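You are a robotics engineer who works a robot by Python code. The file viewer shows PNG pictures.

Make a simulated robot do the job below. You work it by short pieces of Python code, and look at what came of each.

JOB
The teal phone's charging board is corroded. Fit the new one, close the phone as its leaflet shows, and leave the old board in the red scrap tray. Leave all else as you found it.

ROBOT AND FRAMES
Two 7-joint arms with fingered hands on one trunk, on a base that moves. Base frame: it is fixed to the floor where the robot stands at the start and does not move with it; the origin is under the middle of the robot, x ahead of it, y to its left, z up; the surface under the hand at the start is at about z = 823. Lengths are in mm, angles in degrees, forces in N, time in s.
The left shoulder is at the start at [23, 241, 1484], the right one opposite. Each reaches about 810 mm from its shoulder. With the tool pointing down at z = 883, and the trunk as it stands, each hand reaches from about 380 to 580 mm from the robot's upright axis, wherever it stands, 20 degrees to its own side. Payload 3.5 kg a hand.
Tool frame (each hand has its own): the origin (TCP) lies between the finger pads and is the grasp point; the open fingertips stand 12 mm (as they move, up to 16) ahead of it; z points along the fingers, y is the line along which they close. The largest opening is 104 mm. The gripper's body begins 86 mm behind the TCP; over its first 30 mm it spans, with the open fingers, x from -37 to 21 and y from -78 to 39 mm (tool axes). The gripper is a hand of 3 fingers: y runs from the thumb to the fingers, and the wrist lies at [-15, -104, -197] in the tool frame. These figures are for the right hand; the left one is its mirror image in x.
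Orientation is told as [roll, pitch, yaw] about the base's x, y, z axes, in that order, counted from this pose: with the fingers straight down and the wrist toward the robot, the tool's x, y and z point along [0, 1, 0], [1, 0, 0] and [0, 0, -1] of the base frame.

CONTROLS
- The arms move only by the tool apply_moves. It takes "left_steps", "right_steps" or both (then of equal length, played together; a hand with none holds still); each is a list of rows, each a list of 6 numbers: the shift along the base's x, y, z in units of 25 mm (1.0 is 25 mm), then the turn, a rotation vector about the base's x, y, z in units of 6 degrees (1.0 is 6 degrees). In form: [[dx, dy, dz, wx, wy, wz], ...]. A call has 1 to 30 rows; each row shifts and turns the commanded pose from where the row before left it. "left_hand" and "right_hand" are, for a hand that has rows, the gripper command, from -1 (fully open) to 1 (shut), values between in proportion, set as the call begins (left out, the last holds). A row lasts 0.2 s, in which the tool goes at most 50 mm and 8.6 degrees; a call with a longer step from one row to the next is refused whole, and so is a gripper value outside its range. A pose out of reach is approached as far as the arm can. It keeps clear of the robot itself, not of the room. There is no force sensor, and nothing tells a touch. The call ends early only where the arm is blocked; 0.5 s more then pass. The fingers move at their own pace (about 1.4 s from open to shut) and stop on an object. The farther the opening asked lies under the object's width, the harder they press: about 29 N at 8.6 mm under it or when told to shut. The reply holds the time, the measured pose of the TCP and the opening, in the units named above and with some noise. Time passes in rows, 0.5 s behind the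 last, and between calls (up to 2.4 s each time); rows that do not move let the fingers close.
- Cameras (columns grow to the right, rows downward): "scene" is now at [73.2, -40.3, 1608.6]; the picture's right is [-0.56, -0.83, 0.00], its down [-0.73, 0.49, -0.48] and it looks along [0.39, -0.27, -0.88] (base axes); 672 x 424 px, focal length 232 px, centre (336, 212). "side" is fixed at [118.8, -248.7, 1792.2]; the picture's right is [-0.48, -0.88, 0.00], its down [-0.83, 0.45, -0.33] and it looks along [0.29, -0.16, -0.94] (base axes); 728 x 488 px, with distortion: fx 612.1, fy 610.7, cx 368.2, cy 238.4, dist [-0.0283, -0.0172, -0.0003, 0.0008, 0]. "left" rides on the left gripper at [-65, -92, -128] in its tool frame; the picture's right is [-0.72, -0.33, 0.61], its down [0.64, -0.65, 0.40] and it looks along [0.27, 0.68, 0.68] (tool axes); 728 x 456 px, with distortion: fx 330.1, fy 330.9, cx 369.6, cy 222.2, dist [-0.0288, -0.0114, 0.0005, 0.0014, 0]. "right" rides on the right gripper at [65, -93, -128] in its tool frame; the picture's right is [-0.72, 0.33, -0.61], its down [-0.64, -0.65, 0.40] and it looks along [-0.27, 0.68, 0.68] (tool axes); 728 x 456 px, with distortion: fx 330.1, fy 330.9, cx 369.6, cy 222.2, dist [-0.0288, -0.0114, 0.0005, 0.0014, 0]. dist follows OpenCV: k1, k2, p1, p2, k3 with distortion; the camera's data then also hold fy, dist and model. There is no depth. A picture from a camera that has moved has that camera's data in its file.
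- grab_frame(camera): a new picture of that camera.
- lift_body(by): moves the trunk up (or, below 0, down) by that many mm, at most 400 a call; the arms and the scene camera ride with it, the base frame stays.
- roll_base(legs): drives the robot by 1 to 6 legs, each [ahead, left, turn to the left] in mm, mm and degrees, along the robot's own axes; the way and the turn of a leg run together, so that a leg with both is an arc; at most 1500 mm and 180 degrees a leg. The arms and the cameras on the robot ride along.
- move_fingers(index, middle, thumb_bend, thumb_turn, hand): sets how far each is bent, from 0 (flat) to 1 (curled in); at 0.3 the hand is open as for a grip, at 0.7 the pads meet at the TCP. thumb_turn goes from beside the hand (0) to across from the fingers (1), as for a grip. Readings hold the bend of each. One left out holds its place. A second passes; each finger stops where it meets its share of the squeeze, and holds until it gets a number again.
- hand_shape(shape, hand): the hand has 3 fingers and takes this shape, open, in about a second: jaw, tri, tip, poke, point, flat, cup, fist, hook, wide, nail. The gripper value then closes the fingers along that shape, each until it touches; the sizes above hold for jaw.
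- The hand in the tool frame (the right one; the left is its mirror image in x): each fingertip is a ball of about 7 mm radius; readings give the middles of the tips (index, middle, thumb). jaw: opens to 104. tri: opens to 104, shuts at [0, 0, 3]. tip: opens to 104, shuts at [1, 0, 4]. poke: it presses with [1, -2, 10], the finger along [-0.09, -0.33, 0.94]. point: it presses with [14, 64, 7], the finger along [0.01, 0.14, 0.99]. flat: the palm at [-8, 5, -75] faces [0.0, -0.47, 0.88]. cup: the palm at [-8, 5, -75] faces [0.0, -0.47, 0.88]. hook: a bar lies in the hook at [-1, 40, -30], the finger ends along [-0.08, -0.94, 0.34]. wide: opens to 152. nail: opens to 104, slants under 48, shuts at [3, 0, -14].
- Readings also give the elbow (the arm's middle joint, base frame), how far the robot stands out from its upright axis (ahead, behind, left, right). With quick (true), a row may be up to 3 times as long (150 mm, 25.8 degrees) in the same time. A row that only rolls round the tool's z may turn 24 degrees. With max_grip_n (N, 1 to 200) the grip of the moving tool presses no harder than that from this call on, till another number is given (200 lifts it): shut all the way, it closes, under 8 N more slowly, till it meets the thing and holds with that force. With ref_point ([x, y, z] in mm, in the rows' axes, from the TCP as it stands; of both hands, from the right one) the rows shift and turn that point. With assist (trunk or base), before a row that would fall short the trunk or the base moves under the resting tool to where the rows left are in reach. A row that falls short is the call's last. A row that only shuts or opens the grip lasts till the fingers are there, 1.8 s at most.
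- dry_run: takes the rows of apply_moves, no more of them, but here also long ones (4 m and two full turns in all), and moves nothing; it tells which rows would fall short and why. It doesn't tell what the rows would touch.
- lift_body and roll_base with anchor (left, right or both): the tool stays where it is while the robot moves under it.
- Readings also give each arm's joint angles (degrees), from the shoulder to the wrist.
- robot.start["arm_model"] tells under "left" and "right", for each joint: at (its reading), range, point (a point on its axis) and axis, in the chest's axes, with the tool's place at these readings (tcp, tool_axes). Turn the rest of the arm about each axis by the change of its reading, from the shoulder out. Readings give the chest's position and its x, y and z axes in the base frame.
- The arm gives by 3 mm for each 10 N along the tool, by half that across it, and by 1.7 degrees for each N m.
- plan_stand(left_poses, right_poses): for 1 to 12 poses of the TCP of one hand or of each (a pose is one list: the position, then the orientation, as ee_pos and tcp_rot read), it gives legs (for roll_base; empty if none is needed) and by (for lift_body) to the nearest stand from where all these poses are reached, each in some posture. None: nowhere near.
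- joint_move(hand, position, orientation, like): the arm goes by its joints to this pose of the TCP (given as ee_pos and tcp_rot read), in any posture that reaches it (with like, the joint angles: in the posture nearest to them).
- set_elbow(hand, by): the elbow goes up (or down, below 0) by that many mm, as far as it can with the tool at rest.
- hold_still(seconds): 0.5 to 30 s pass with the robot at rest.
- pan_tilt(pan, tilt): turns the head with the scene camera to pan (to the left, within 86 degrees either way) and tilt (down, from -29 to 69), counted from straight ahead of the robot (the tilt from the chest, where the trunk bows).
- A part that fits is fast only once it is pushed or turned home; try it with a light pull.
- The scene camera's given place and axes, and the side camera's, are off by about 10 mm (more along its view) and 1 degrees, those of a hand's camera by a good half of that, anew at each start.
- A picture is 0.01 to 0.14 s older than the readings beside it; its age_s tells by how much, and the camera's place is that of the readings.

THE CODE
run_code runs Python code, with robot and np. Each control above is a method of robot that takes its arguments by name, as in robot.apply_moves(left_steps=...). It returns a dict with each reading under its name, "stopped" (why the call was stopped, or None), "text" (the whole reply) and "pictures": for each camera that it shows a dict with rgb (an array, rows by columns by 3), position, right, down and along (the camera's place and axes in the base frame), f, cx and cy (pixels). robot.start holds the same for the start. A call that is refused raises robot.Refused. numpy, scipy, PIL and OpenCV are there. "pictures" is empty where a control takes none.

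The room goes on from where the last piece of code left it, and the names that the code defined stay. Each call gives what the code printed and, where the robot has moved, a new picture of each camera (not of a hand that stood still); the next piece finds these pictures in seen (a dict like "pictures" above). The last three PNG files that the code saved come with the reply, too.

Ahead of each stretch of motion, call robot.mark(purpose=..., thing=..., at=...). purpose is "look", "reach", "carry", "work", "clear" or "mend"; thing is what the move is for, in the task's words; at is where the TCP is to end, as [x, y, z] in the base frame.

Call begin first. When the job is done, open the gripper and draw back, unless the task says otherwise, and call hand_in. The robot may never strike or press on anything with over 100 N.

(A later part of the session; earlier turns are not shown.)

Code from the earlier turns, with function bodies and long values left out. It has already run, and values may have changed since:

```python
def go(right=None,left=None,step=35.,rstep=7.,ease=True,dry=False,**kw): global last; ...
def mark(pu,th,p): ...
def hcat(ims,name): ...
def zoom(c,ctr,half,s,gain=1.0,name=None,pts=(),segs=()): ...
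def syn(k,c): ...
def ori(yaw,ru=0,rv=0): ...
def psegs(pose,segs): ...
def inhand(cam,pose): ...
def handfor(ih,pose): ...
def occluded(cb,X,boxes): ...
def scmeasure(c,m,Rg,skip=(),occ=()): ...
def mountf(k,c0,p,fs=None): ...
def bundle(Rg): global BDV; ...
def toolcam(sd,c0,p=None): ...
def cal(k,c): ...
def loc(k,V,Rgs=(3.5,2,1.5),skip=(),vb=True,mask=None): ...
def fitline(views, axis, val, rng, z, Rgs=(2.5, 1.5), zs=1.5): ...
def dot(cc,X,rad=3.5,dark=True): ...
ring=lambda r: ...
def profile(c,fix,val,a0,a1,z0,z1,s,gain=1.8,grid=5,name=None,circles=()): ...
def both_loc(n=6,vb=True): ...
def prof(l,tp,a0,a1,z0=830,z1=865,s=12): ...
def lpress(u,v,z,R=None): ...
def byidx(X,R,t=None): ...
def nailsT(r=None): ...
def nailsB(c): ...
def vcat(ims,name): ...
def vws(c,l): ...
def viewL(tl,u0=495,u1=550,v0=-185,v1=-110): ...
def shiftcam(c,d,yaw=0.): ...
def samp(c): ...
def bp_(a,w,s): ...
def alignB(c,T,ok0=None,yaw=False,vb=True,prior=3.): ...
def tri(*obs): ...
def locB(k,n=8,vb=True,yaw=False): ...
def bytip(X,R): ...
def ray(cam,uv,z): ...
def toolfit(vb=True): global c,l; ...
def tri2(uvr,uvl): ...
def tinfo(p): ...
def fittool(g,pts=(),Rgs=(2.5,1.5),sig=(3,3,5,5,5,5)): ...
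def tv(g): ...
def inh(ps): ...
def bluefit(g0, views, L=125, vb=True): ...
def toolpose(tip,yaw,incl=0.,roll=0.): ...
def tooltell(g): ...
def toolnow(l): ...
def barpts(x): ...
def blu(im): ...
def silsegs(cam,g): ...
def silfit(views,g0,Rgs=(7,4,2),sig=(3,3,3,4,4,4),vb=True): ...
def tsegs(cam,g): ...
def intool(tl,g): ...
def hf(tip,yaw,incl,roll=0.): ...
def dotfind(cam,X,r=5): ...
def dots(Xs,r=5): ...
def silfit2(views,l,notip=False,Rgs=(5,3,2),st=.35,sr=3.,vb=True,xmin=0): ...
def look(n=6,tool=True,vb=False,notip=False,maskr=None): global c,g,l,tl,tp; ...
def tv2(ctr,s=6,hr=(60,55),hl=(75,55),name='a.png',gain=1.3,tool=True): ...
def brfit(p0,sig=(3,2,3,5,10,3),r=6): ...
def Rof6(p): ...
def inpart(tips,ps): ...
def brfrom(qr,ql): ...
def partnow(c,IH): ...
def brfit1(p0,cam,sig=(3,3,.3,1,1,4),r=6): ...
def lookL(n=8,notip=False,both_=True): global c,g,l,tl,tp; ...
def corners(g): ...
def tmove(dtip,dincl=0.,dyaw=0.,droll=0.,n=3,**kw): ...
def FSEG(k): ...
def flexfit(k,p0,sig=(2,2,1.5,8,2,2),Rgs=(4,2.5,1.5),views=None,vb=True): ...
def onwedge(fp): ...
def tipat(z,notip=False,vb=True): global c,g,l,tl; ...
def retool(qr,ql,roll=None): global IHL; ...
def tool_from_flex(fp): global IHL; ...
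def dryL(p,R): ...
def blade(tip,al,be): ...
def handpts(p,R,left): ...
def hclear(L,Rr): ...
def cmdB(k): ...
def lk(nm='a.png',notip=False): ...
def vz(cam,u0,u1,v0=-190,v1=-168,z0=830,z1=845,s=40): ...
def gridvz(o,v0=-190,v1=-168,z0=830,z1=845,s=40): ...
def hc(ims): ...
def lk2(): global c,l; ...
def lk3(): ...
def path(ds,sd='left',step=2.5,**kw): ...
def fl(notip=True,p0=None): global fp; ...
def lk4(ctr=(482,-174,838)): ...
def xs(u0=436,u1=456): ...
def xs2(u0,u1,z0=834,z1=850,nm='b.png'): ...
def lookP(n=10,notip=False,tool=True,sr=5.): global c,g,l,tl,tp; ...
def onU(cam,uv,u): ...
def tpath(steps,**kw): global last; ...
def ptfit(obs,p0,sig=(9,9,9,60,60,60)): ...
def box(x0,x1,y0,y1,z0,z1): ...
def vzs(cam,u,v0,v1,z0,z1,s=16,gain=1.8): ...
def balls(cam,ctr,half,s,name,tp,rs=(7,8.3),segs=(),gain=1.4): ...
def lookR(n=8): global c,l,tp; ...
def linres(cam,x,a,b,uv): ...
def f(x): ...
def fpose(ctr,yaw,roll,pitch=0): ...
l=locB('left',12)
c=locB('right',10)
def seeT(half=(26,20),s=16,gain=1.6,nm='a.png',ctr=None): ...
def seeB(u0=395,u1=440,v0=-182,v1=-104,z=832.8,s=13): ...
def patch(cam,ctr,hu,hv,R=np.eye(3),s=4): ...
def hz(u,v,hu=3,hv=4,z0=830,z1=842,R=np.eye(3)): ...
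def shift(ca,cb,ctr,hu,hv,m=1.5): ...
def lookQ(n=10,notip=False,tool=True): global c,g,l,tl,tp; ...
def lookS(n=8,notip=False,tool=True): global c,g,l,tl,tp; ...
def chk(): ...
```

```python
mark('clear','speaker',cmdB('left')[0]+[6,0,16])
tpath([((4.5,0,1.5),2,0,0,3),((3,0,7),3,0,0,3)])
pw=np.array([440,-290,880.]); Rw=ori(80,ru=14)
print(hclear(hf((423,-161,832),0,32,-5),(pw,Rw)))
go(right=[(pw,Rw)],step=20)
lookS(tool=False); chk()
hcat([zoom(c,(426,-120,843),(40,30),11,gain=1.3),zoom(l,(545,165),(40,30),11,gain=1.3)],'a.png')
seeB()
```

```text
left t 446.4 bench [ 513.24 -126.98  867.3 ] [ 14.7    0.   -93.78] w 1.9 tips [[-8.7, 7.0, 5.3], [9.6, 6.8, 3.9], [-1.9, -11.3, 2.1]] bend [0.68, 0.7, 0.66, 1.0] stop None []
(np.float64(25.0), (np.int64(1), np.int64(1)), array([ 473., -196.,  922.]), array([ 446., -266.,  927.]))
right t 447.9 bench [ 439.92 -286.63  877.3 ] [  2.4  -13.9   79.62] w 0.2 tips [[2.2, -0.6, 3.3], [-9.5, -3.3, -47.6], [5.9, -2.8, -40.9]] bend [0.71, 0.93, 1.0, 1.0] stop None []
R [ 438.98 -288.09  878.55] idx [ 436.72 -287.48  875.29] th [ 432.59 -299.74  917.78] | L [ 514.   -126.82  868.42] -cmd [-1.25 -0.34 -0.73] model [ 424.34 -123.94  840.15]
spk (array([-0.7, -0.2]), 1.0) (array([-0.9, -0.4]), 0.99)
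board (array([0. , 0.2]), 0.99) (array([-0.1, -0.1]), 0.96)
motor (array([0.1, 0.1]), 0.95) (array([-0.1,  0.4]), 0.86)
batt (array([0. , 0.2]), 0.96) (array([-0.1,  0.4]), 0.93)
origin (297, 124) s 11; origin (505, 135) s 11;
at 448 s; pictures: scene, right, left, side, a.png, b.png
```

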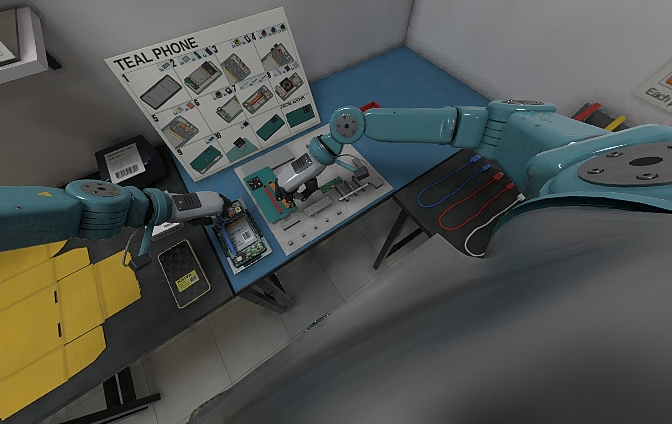

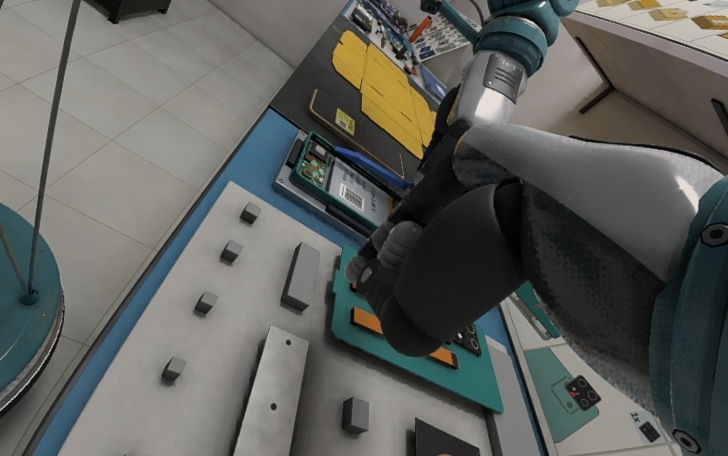

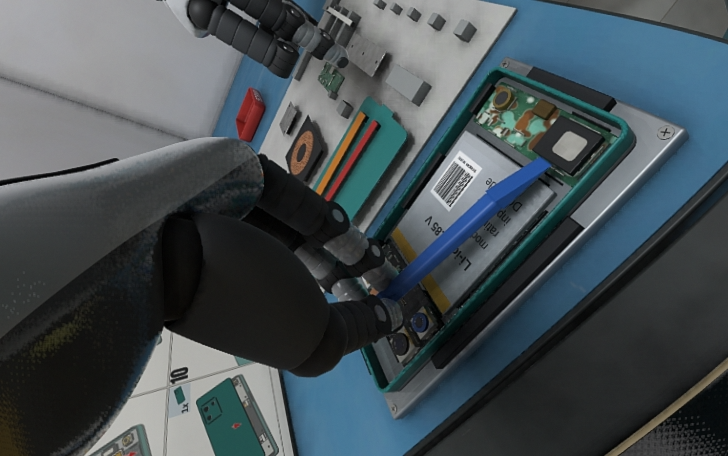

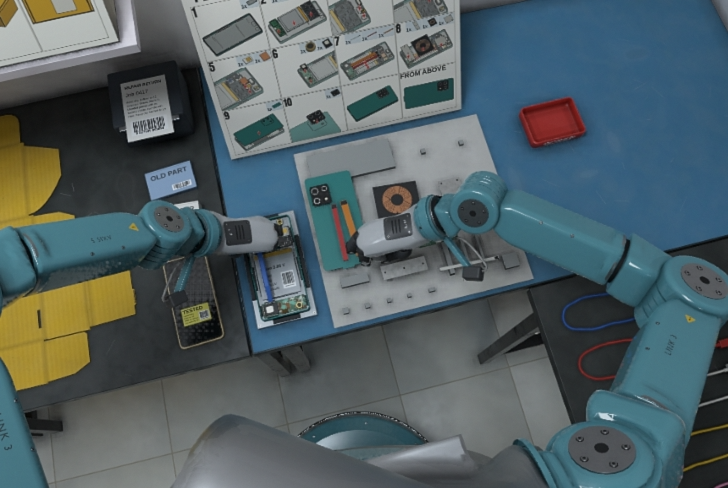

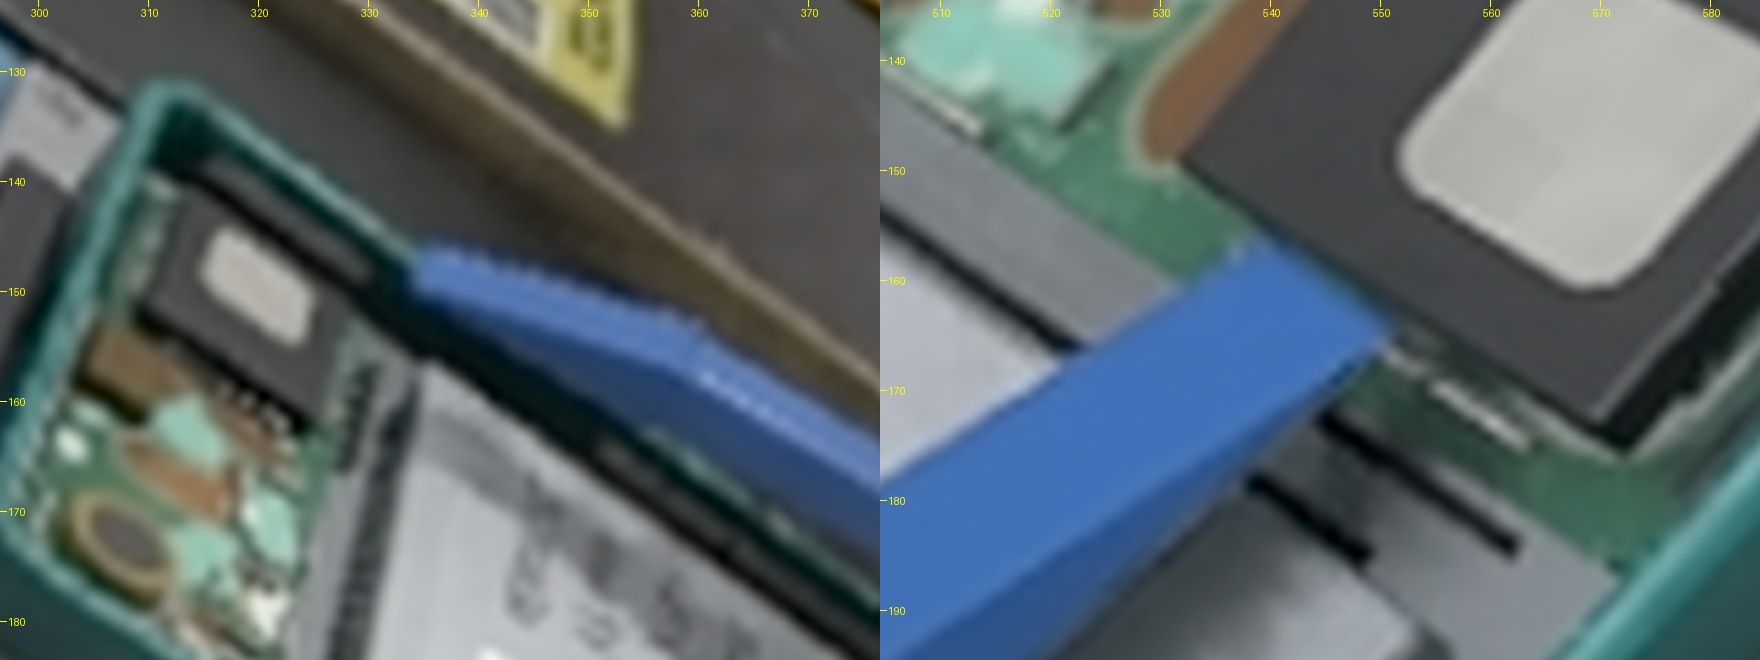

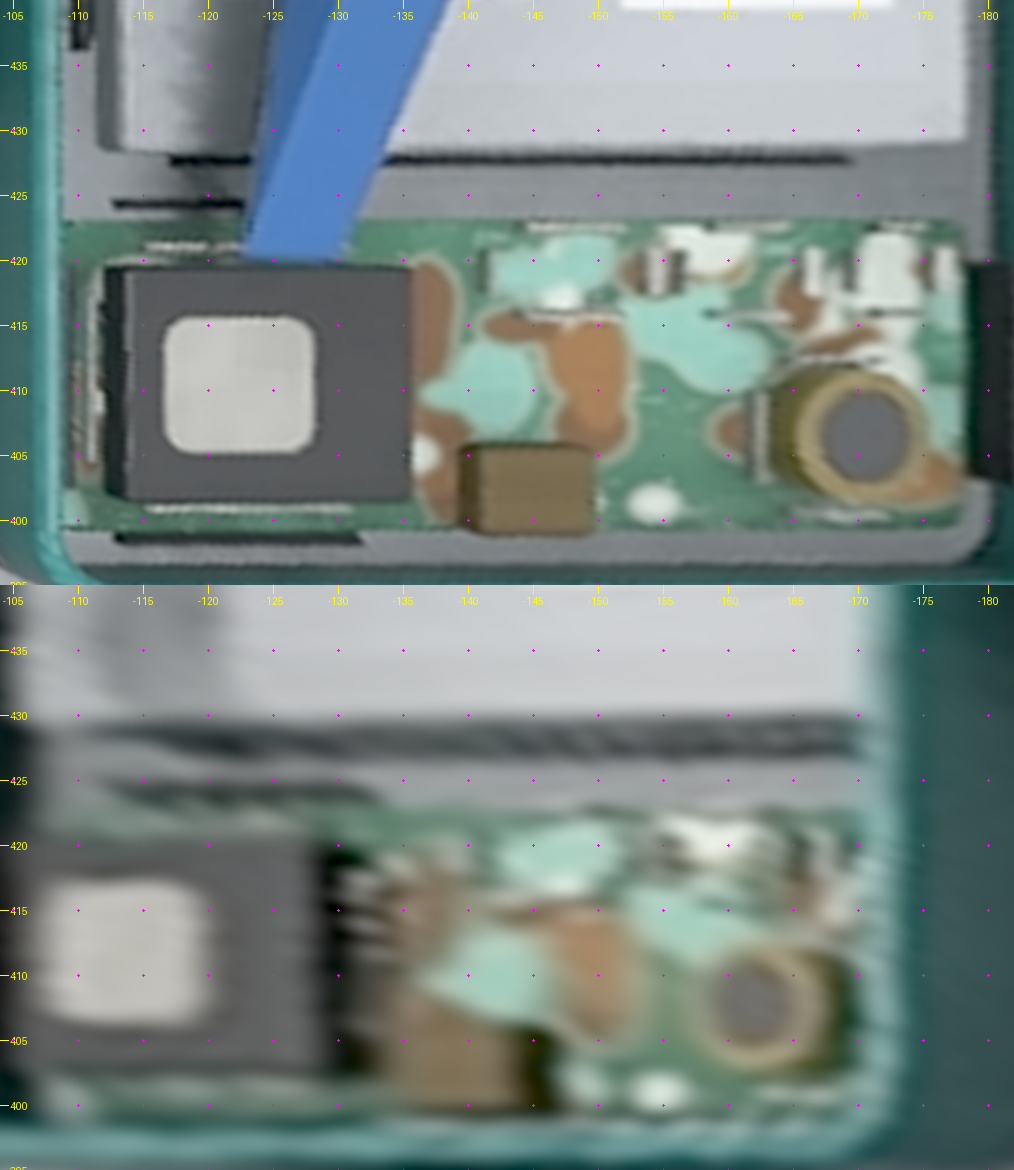

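```python
gn=retool([(334.8,145.7),(333.7,149.7)],[(551.5,164.2),(539.3,156)])
g=silfit2([c,l],l,st=1.5,sr=5.,Rgs=(4,3,2)); IHL=inhand(l,g); print(IHL); syn('left',l)
wl=[hf((428,-145,846),0,24,-5.5),hf((427.5,-160.5,841),0,31,-5.5),hf((425.6,-160.5,835.3),0,31,-5.5)]
mark('reach','old charging board',wl[-1][0])
go(left=wl,step=6,rstep=3)
lookS(); seeT()
```

```text
[(array([ 420.37, -114.41,  845.94]), [0.19, 0.19]), (array([ 420.4 , -121.56,  845.26]), [0.04, 0.04])]
tool tip [ 424.34 -123.94  840.15] yaw -0.3 incl 12.5 roll -6.4
tool tip [ 420.39 -117.98  845.25] yaw -3.8 incl 9.0 roll -6.5
sil n [47, 62] med 0.22 x [-0.15 -0.44 -0.5  -0.14 -0.42  0.14] tool tip [ 420.49 -117.8   845.49] yaw -3.6 incl 8.6 roll -6.6
(array([-96.64,  -2.92,  -1.55]), array([[-0.99, -0.01,  0.1 ],
       [ 0.  ,  0.99,  0.12],
       [-0.1 ,  0.12, -0.99]]))
left t 450.5 bench [ 503.62 -165.31  892.7 ] [ 37.4   -1.1  -90.98] w 0.7 tips [[-5.7, 4.8, 3.9], [11.1, 5.0, 3.8], [-1.2, -9.5, 2.2]] bend [0.7, 0.71, 0.67, 1.0] stop None []
R [ 438.92 -287.9   878.57] idx [ 436.66 -287.3   875.31] th [ 432.54 -299.51  917.81] | L [ 504.03 -165.12  893.38] -cmd [ 0.38 -1.62  1.07] model [ 426.29 -161.89  835.96]
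sil n [44, 56] med 0.17 x [-2.26  1.61  1.07 -0.33  0.99  4.46] tool tip [ 429.25 -170.78  836.09] yaw 5.0 incl 32.6 roll -2.5
origin (303, 170) s 16; origin (502, 136) s 16;
at 450 s; pictures: scene, left, side, a.png
```

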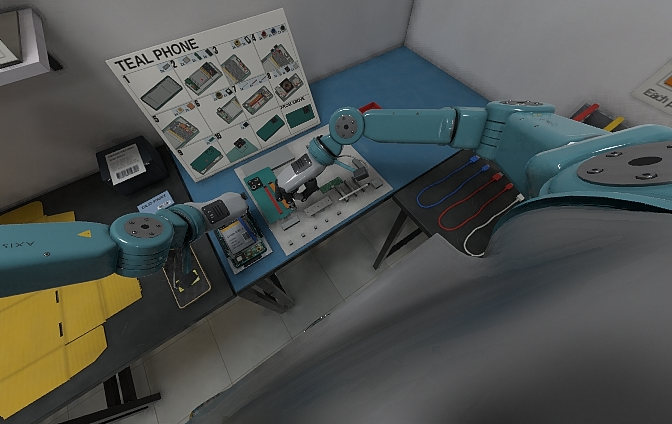

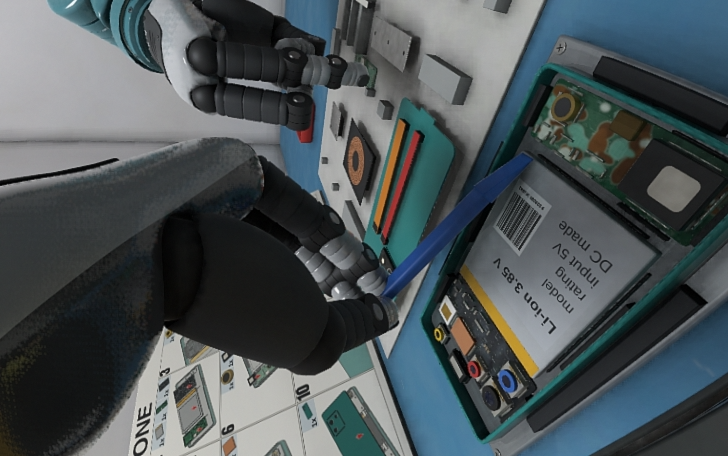

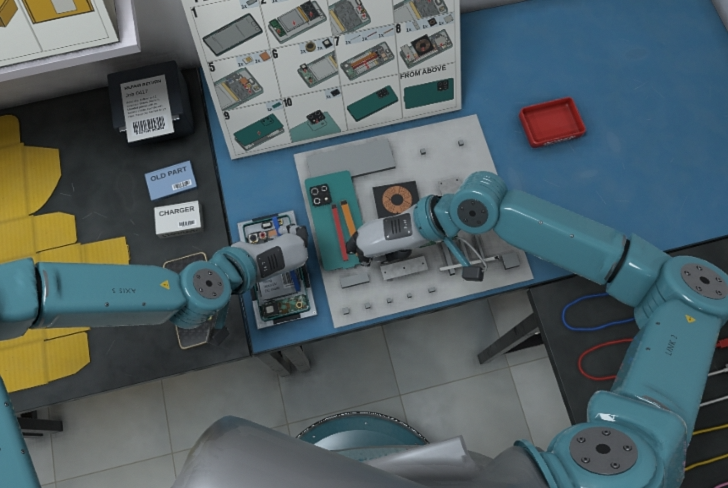

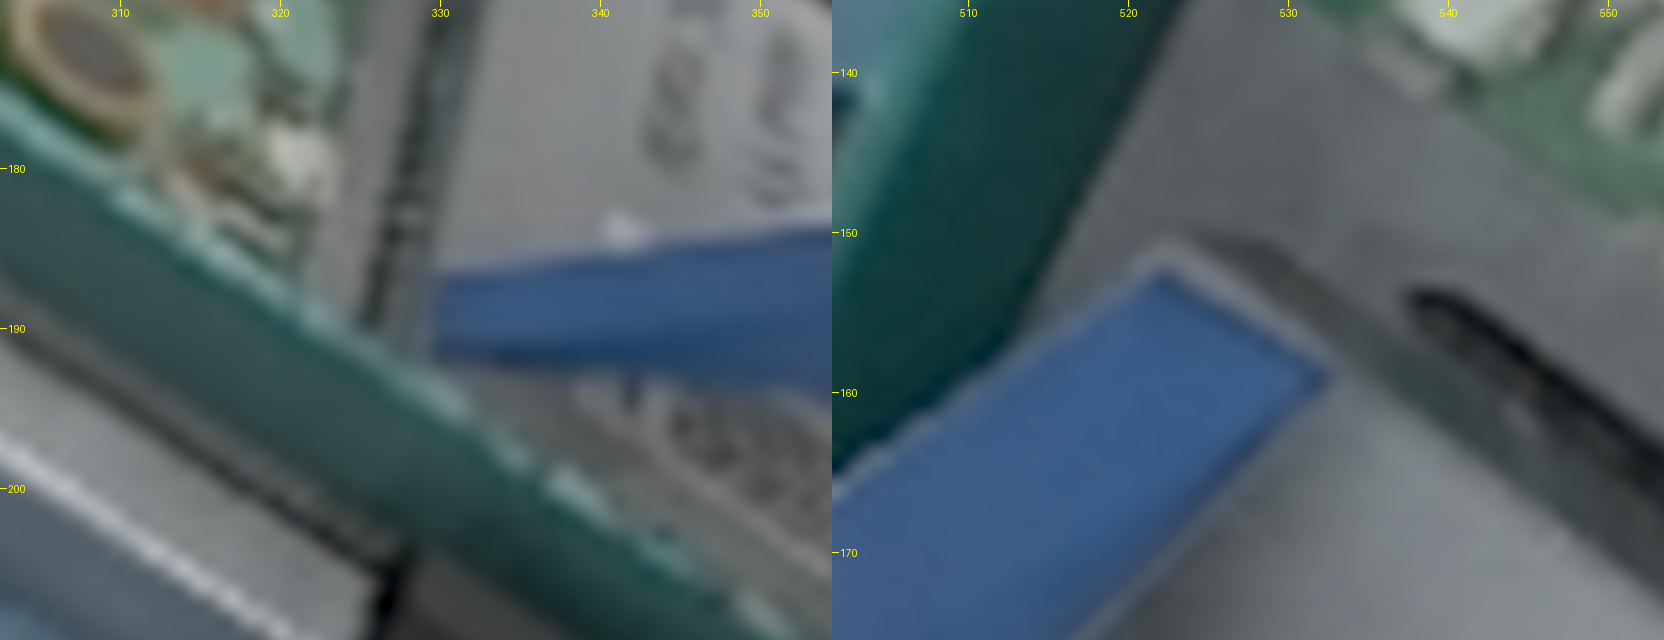

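```python
IHL=inhand(l,g); print(IHL[0]); syn('left',l)
wl=[hf((429.3,-170.5,839.5),4,32,-3),hf((426,-161,838),0,31,-5.5)]
go(left=wl,step=2.5,rstep=1.5)
lookS(); seeT(); print(inhand(l,g)[0])
```

```text
[-94.18   5.91   0.36]
left t 451.8 bench [ 503.88 -161.21  892.1 ] [ 35.7    0.9  -94.48] w 0.2 tips [[-5.7, 4.8, 3.9], [12.4, 3.9, 3.9], [-1.4, -10.5, 2.1]] bend [0.7, 0.71, 0.67, 1.0] stop None []
R [ 438.91 -287.97  878.51] idx [ 436.65 -287.37  875.25] th [ 432.53 -299.59  917.75] | L [ 503.01 -161.64  891.95] -cmd [ 0.41  0.55 -1.16] model [ 426.42 -160.49  836.82]
sil n [50, 57] med 0.16 x [-0.11  0.14 -0.26 -0.11  0.86 -0.6 ] tool tip [ 427.4  -159.47  835.55] yaw -0.8 incl 31.8 roll -5.2
origin (303, 162) s 16; origin (504, 139) s 16; [-94.21   4.83   1.93]
at 452 s; pictures: scene, left, side, a.png
```

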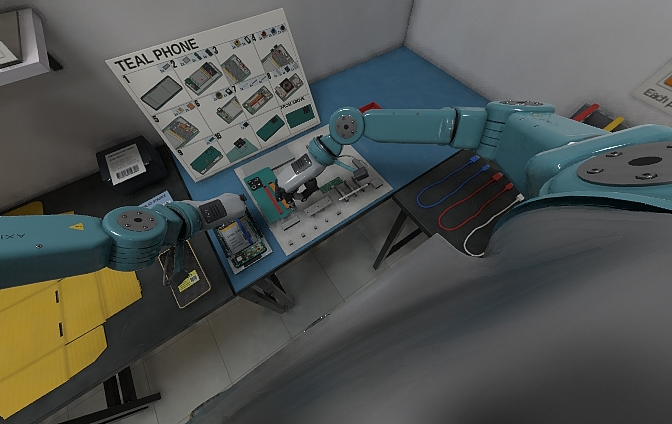

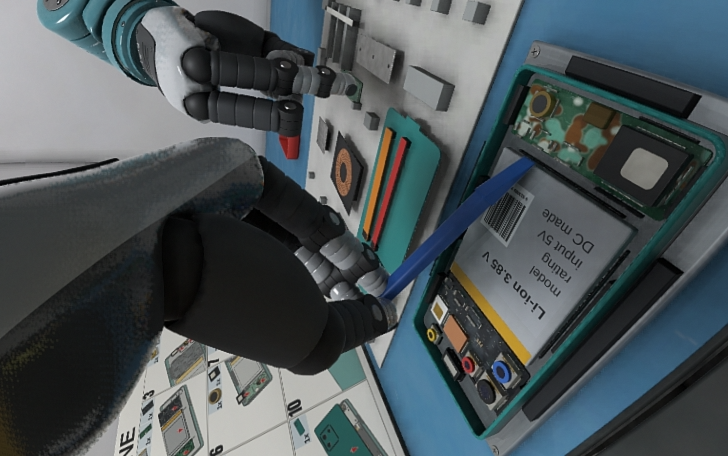

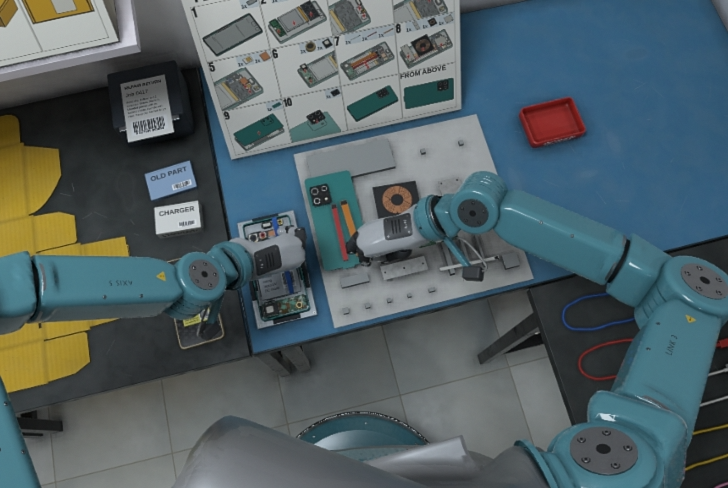

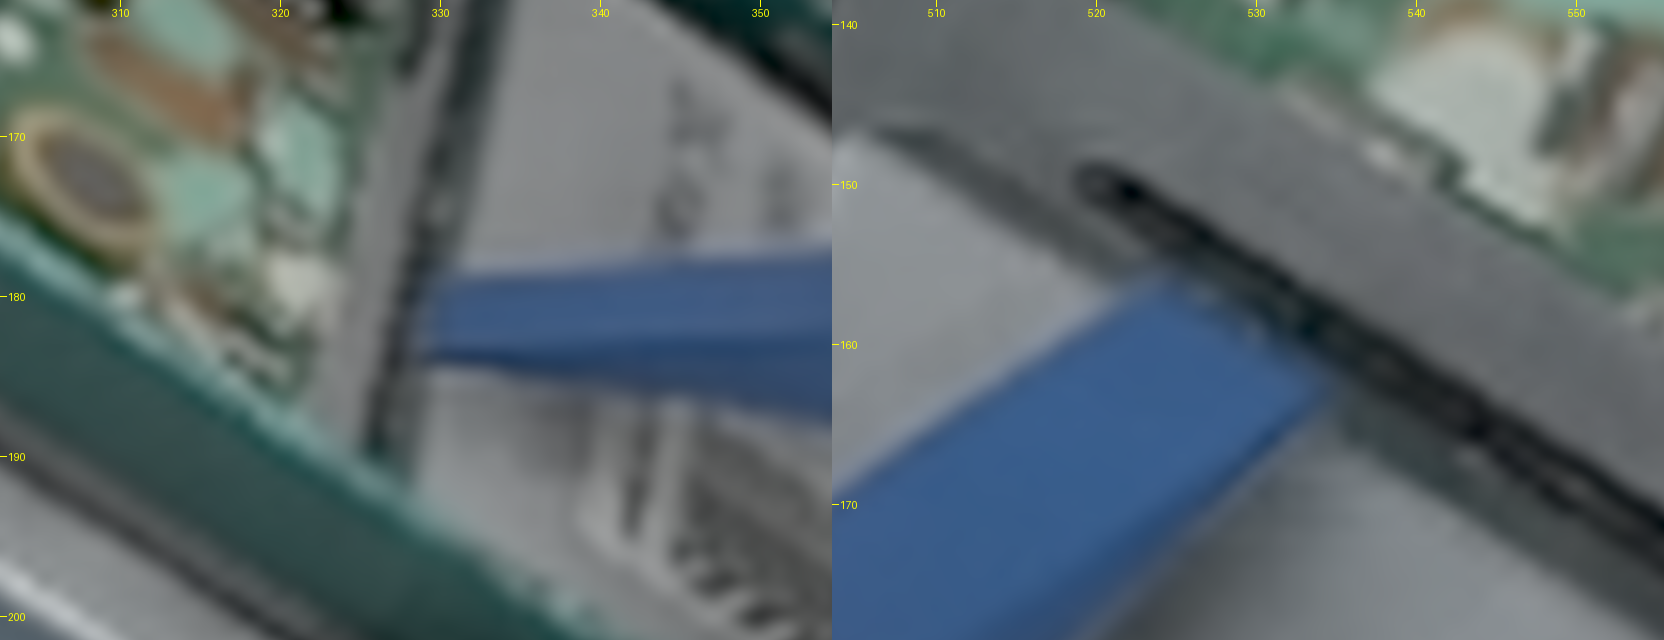

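```python
IHL=inhand(l,g); SPref=(l,c)
mark('work','old charging board',cmdB('left')[0]+[-6,0,-5])
tpath([((-4.0,-0.8,-3.6),0,0,0,4),((-2.5,0,-1.4),0,0,0,3)])
lookS(notip=2); seeT(); chk()
```

```text
left t 453.4 bench [ 497.47 -162.39  887.6 ] [ 35.7    0.9  -94.48] w 0.1 tips [[-5.7, 4.8, 3.9], [12.1, 4.5, 4.7], [0.4, -10.2, 2.0]] bend [0.7, 0.71, 0.67, 1.0] stop None []
R [ 439.01 -287.92  878.49] idx [ 436.74 -287.31  875.23] th [ 432.63 -299.53  917.73] | L [ 497.5  -161.86  888.54] -cmd [1.4  1.14 0.44] model [ 421.98 -159.91  832.01]
sil n [47, 52] med 0.12 x [-0.51  0.17 -0.15 -0.06 -0.03 -2.17] tool tip [ 422.36 -156.49  832.54] yaw -3.1 incl 31.6 roll -6.3
origin (297, 159) s 16; origin (509, 144) s 16; spk (array([-0.1,  0. ]), 1.0) (array([0., 0.]), 1.0)
board (array([-0.2,  0. ]), 0.99) (array([-0.1,  0. ]), 0.99)
motor (array([-0.1,  0. ]), 0.98) (array([0. , 0.1]), 0.99)
batt (array([-0.1,  0.1]), 0.81) (array([ 0. , -0.1]), 0.97)
at 453 s; pictures: scene, left, side, a.png
```

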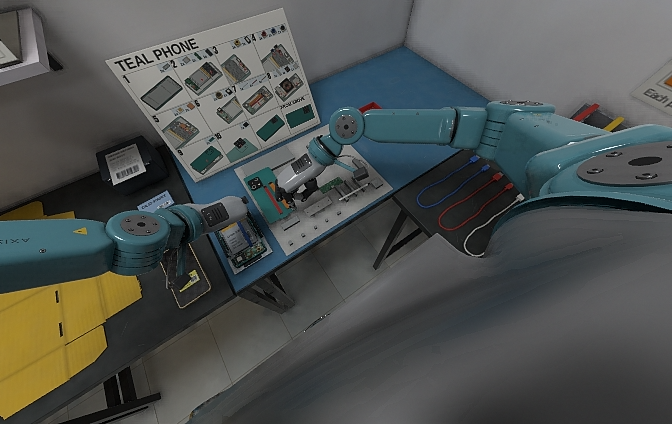

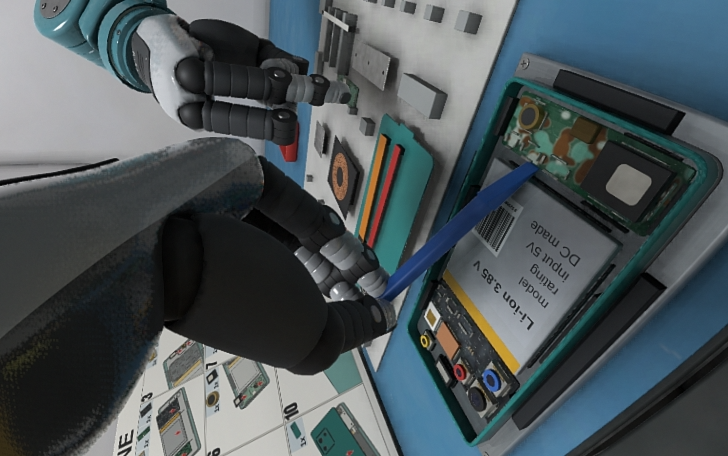

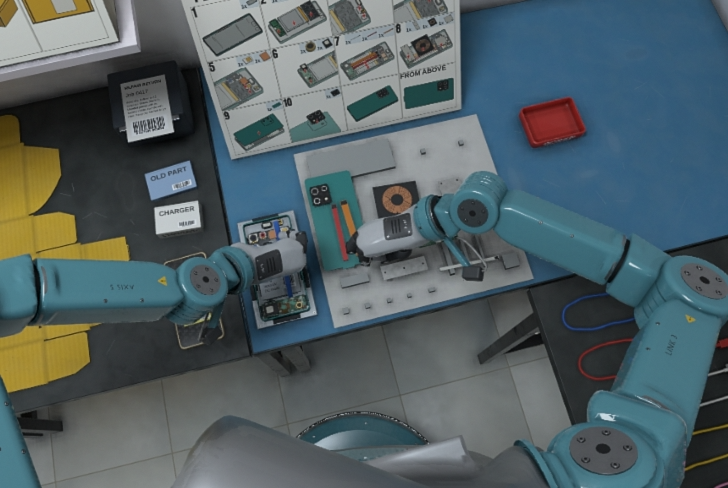

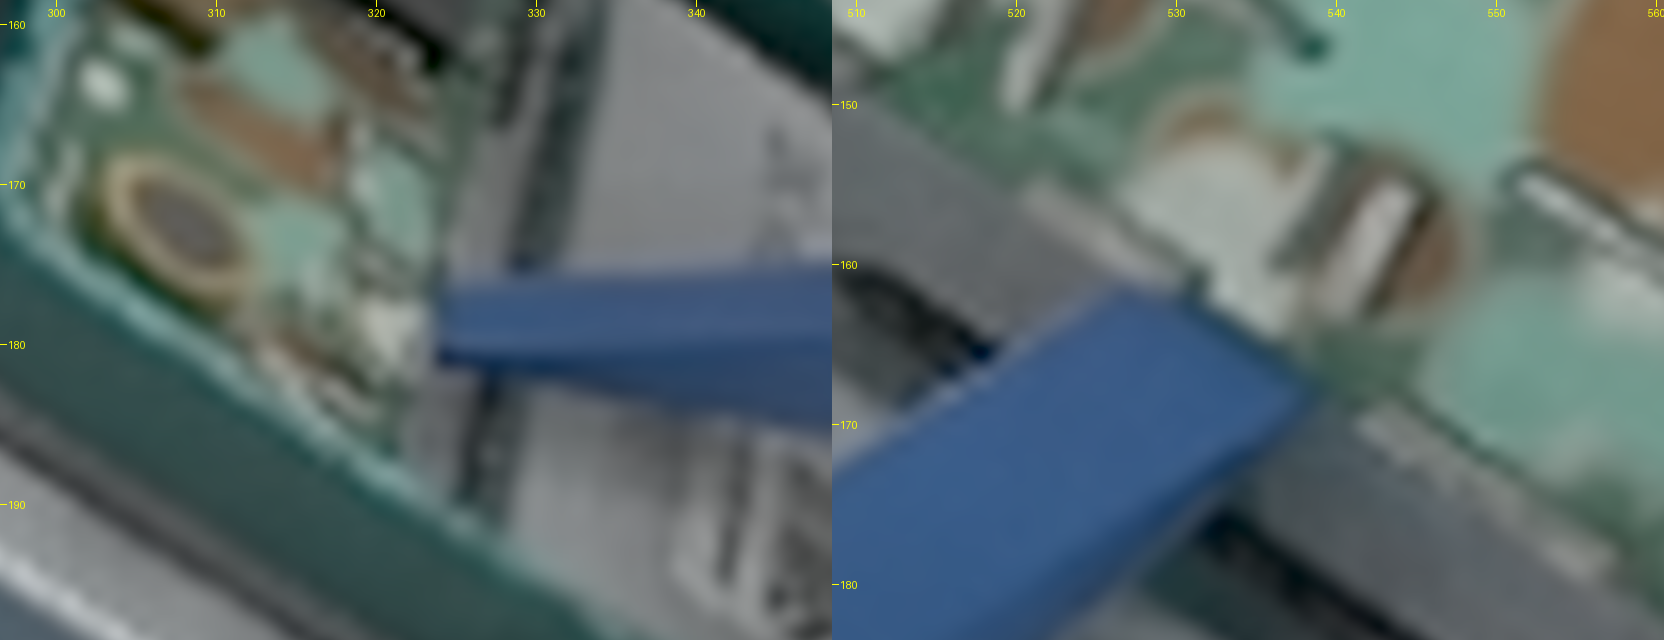

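```python
tpath([((-0.3,0,0.2),-8,0,0,8)])
lookS(notip=2); seeT(); chk()
print([hz(u,v,2.3,4,831,838) for u,v in((402,-154.5),(411,-152),(419.5,-147))],hz(407,-167.4,5,5,833,840))
```

```text
left t 455.3 bench [ 504.05 -161.47  875.2 ] [ 27.7    0.5  -94.48] w 0.2 tips [[-5.7, 4.8, 3.9], [12.1, 4.5, 4.7], [0.5, -9.7, 1.8]] bend [0.71, 0.7, 0.67, 1.0] stop None []
R [ 439.06 -288.13  878.46] idx [ 436.8  -287.52  875.21] th [ 432.69 -299.75  917.7 ] | L [ 503.73 -162.29  875.88] -cmd [ 0.82  0.81 -1.35] model [ 421.06 -160.11  830.45]
sil n [44, 55] med 0.17 x [-0.55  0.08 -0.14  0.17 -1.17 -4.08] tool tip [ 420.81 -153.67  833.03] yaw -4.9 incl 22.2 roll -7.1
origin (296, 156) s 16; origin (512, 145) s 16; spk (array([0.4, 0.3]), 0.99) (array([0.5, 0.6]), 0.99)
board (array([-0.9,  0.4]), 0.97) (array([-0.8,  0.6]), 0.98)
motor (array([-2.2,  0.8]), 0.92) (array([-2.2,  0.7]), 0.94)
batt (array([0., 3.]), 0.71) (array([-0.1,  1.5]), 0.91)
[(np.float64(832.6), 0.92), (np.float64(832.8), 0.96), (np.float64(833.1), 0.92)] (np.float64(839.5), 0.52)
at 455 s; pictures: scene, left, side, a.png
```

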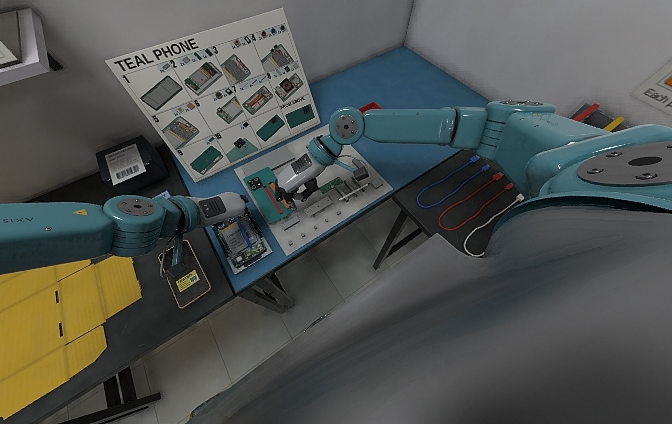

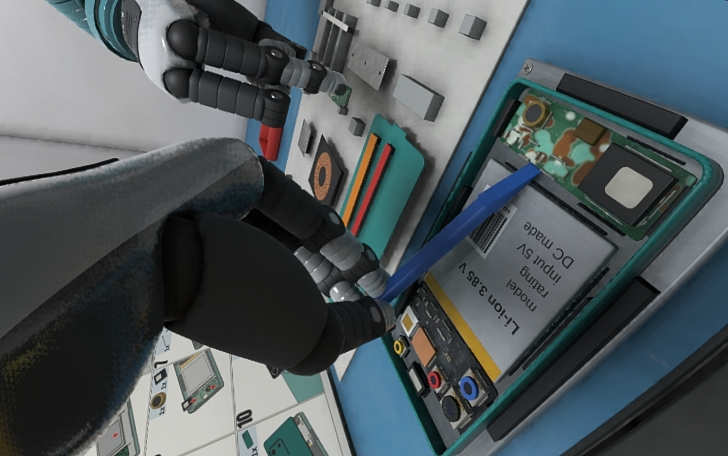

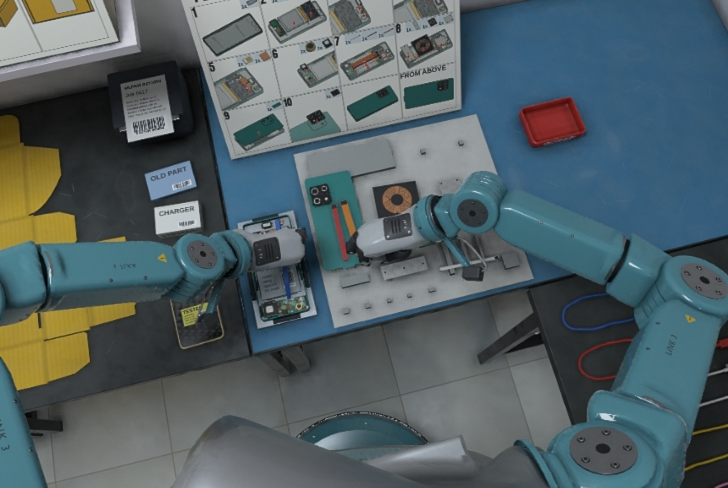

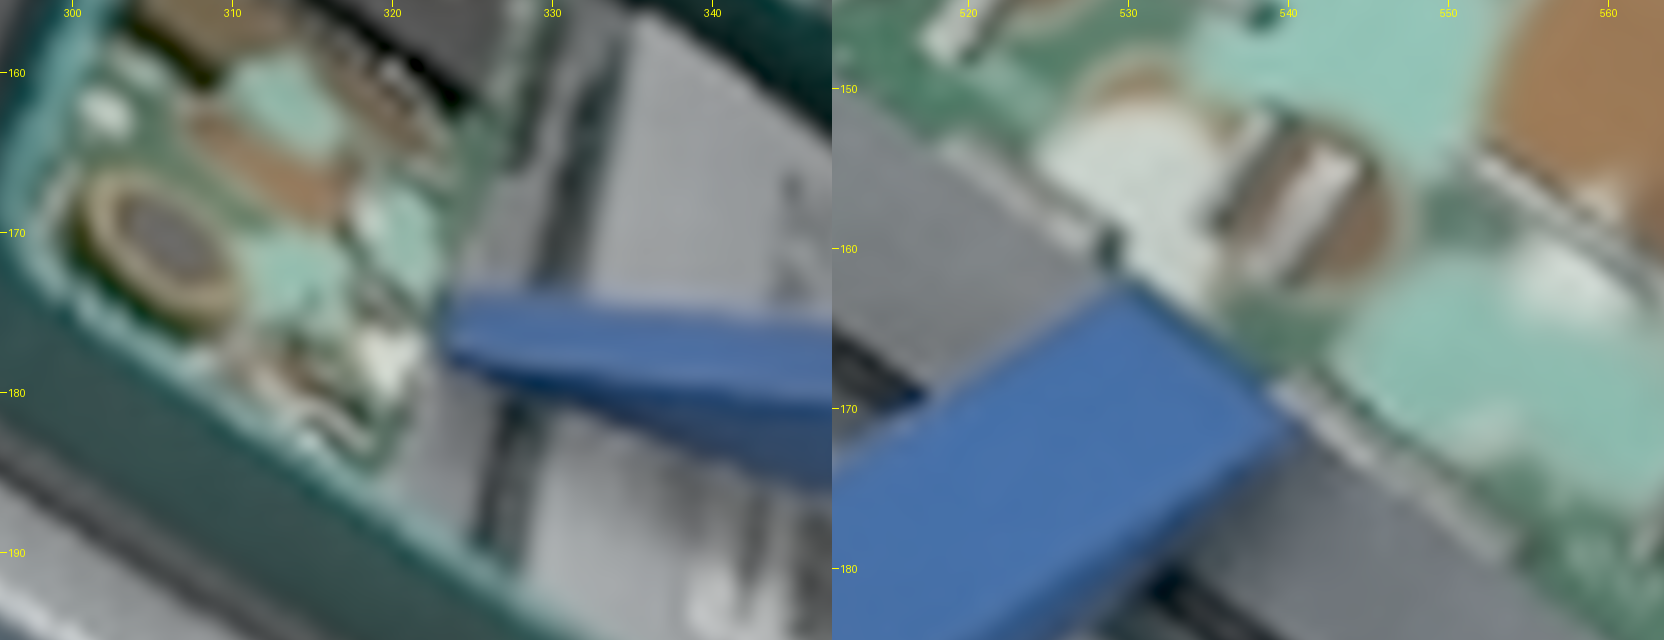

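```python
SPref=(l,c)
tpath([((-0.9,2.5,2.6),-5,0,0,4),((-0.6,1.0,2.4),-4,0,0,4)])
lookS(notip=2); seeT(); seeB()
print([hz(u,v,2.3,4,831,842) for u,v in((401,-154.5),(410,-152),(418,-146))])
```

```text
left t 457.3 bench [ 508.91 -158.33  866.5 ] [ 18.6   -0.1  -94.68] w 1.0 tips [[-5.7, 4.8, 3.9], [12.1, 4.5, 4.7], [-0.3, -9.2, 2.0]] bend [0.71, 0.71, 0.67, 1.0] stop None []
R [ 438.97 -287.93  878.57] idx [ 436.7  -287.32  875.31] th [ 432.59 -299.54  917.81] | L [ 508.44 -158.5   867.4 ] -cmd [ 0.97  1.19 -1.32] model [ 419.67 -156.11  835.54]
sil n [44, 52] med 0.16 x [ 0.11 -0.03  0.14  0.06  1.11 -3.09] tool tip [ 420.13 -150.8   834.49] yaw -4.1 incl 15.6 roll -6.9
origin (297, 153) s 16; origin (514, 147) s 16; [(np.float64(832.6), 0.94), (np.float64(832.7), 0.95), (np.float64(832.6), 0.81)]
at 457 s; pictures: scene, left, side, a.png, b.png
```

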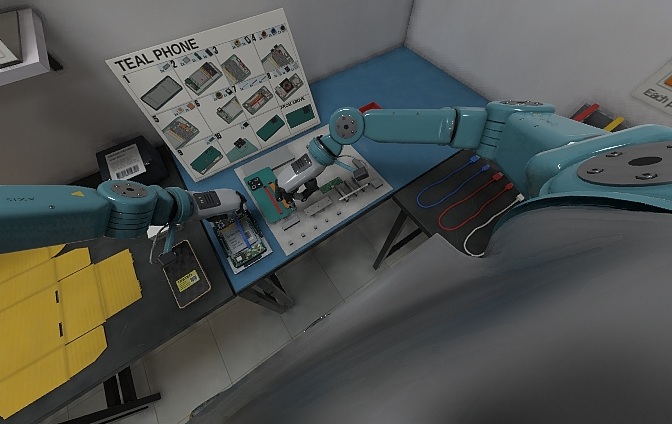

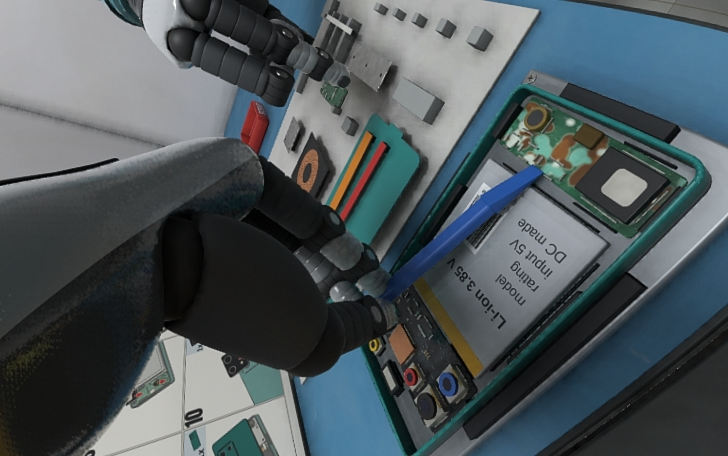

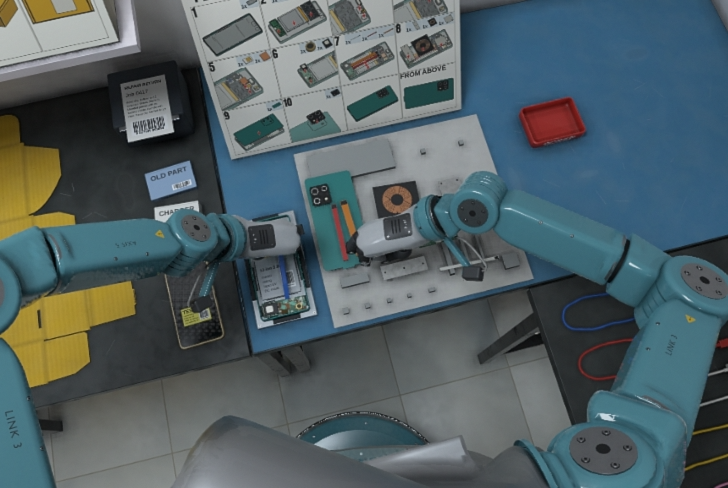

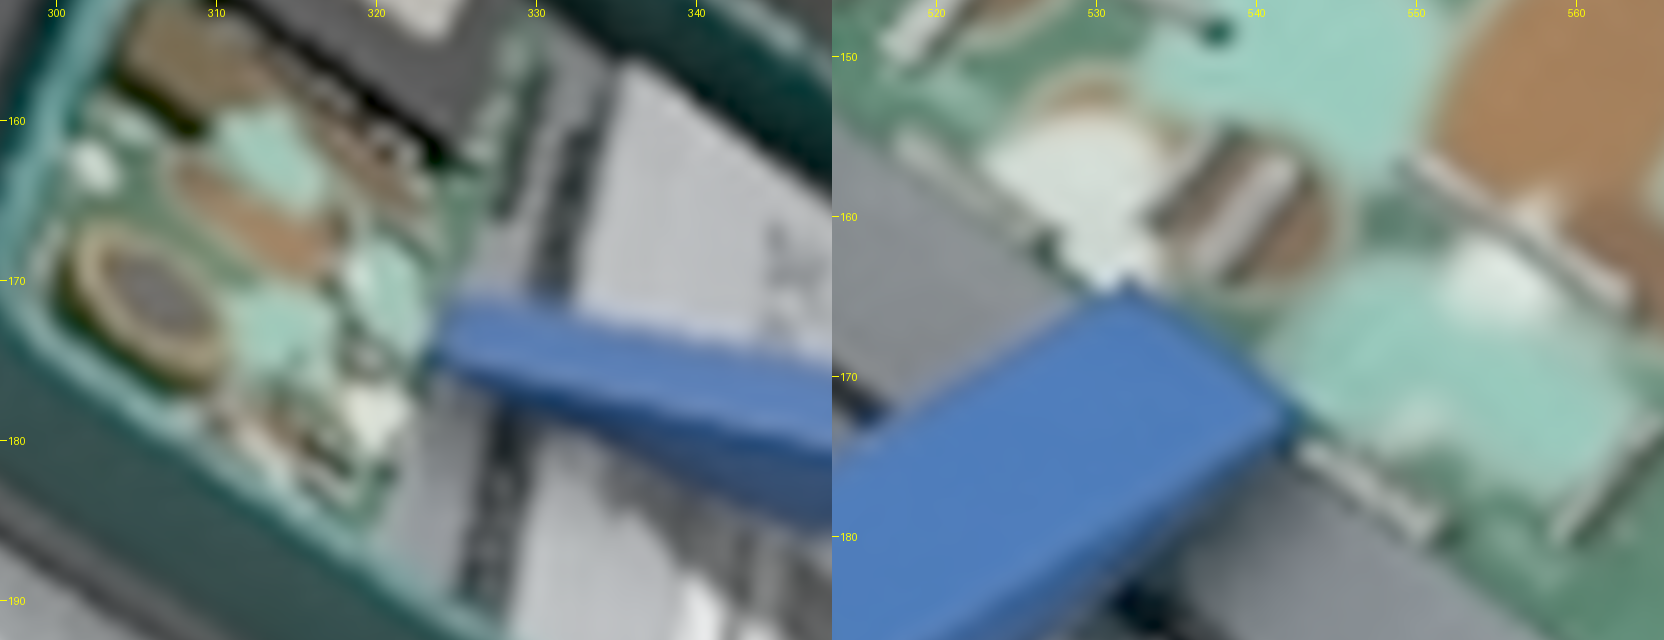

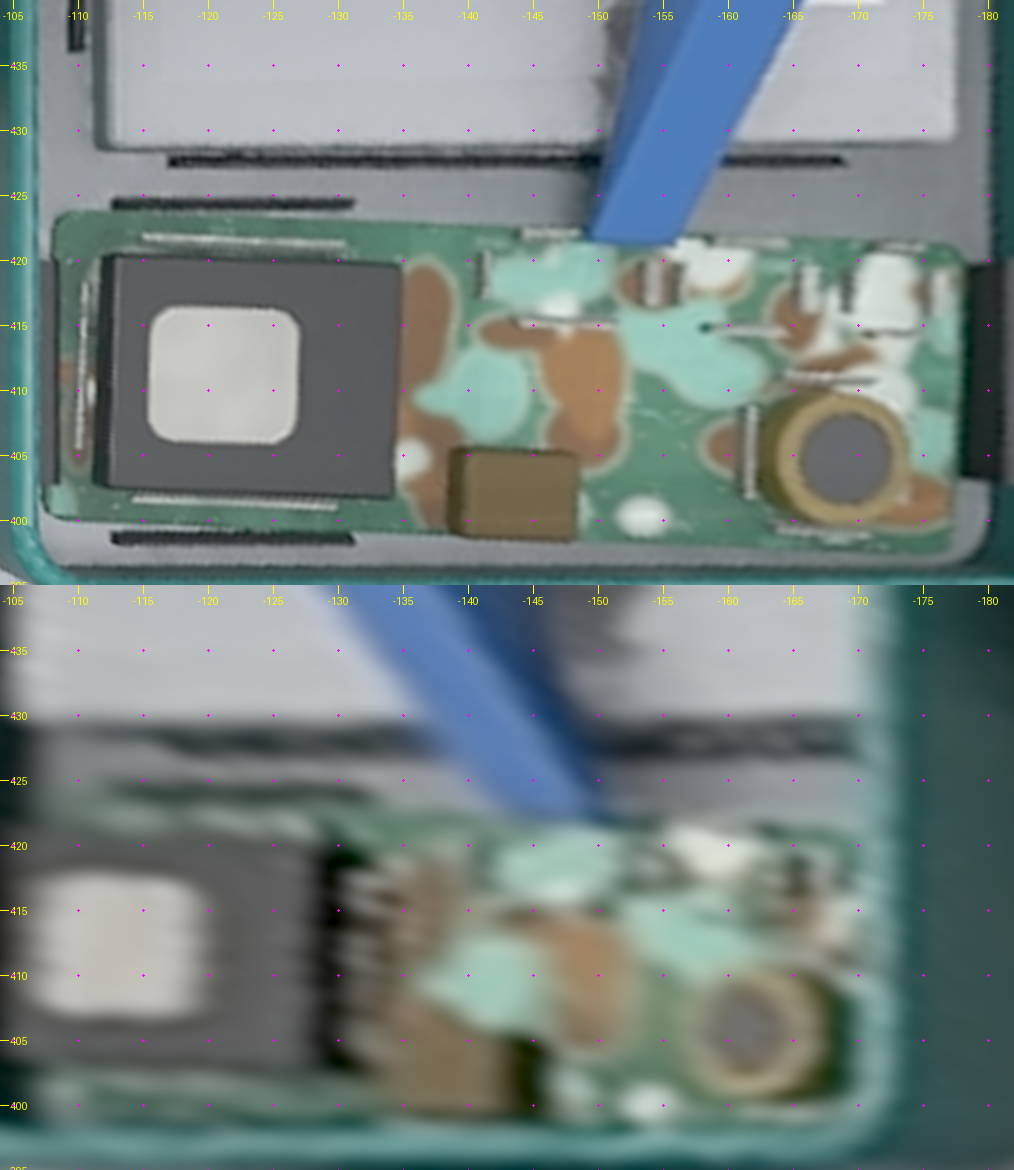

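```python
IHL=inhand(l,g); syn('left',l); print(IHL[0])
def tcor(cor,k,yaw,incl,roll):
    P=toolpose((0,0,0),yaw,incl,roll); return toolpose(np.array(cor)-corners(P)[k],yaw,incl,roll)
P=tcor((424.6,-161,835.3),0,-11,35,-9); print(corners(P))
wl=[hf(g[:3]+[3,0,4],-4,20,-7),handfor(IHL,P+[1.5,0,2.5,0,0,0]),handfor(IHL,P)]
print(hclear(wl[-1],cmdB('right')))
mark('reach','old charging board',wl[-1][0])
go(left=wl,step=5,rstep=2.5)
lookS(); seeT(); print(corners(g),inhand(l,g)[0])
```

```text
[-94.52  -0.49   2.93]
[[ 424.6  -161.    835.3 ]
 [ 425.31 -153.99  836.21]]
(np.float64(15.0), (np.int64(1), np.int64(1)), array([ 465., -204.,  927.]), array([ 446., -266.,  927.]))
left t 459.8 bench [ 495.08 -170.98  897.9 ] [  38.1     1.5  -100.18] w 1.6 tips [[-5.7, 4.8, 3.9], [11.7, 4.4, 2.6], [-0.3, -9.2, 2.0]] bend [0.71, 0.71, 0.66, 1.0] stop None []
R [ 438.94 -287.81  878.53] idx [ 436.67 -287.21  875.28] th [ 432.56 -299.42  917.77] | L [ 495.23 -170.96  897.69] -cmd [-0.76  2.01  1.45] model [ 424.2  -155.82  837.12]
sil n [49, 59] med 0.17 x [-0.4  -0.17  0.08 -0.43  1.44  1.07] tool tip [ 425.84 -157.35  835.35] yaw -9.7 incl 36.7 roll -7.0
origin (302, 160) s 16; origin (513, 149) s 16; [[ 425.56 -160.86  834.92]
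 [ 426.12 -153.84  835.78]] [-94.1    0.78   5.46]
at 460 s; pictures: scene, left, side, a.png
```

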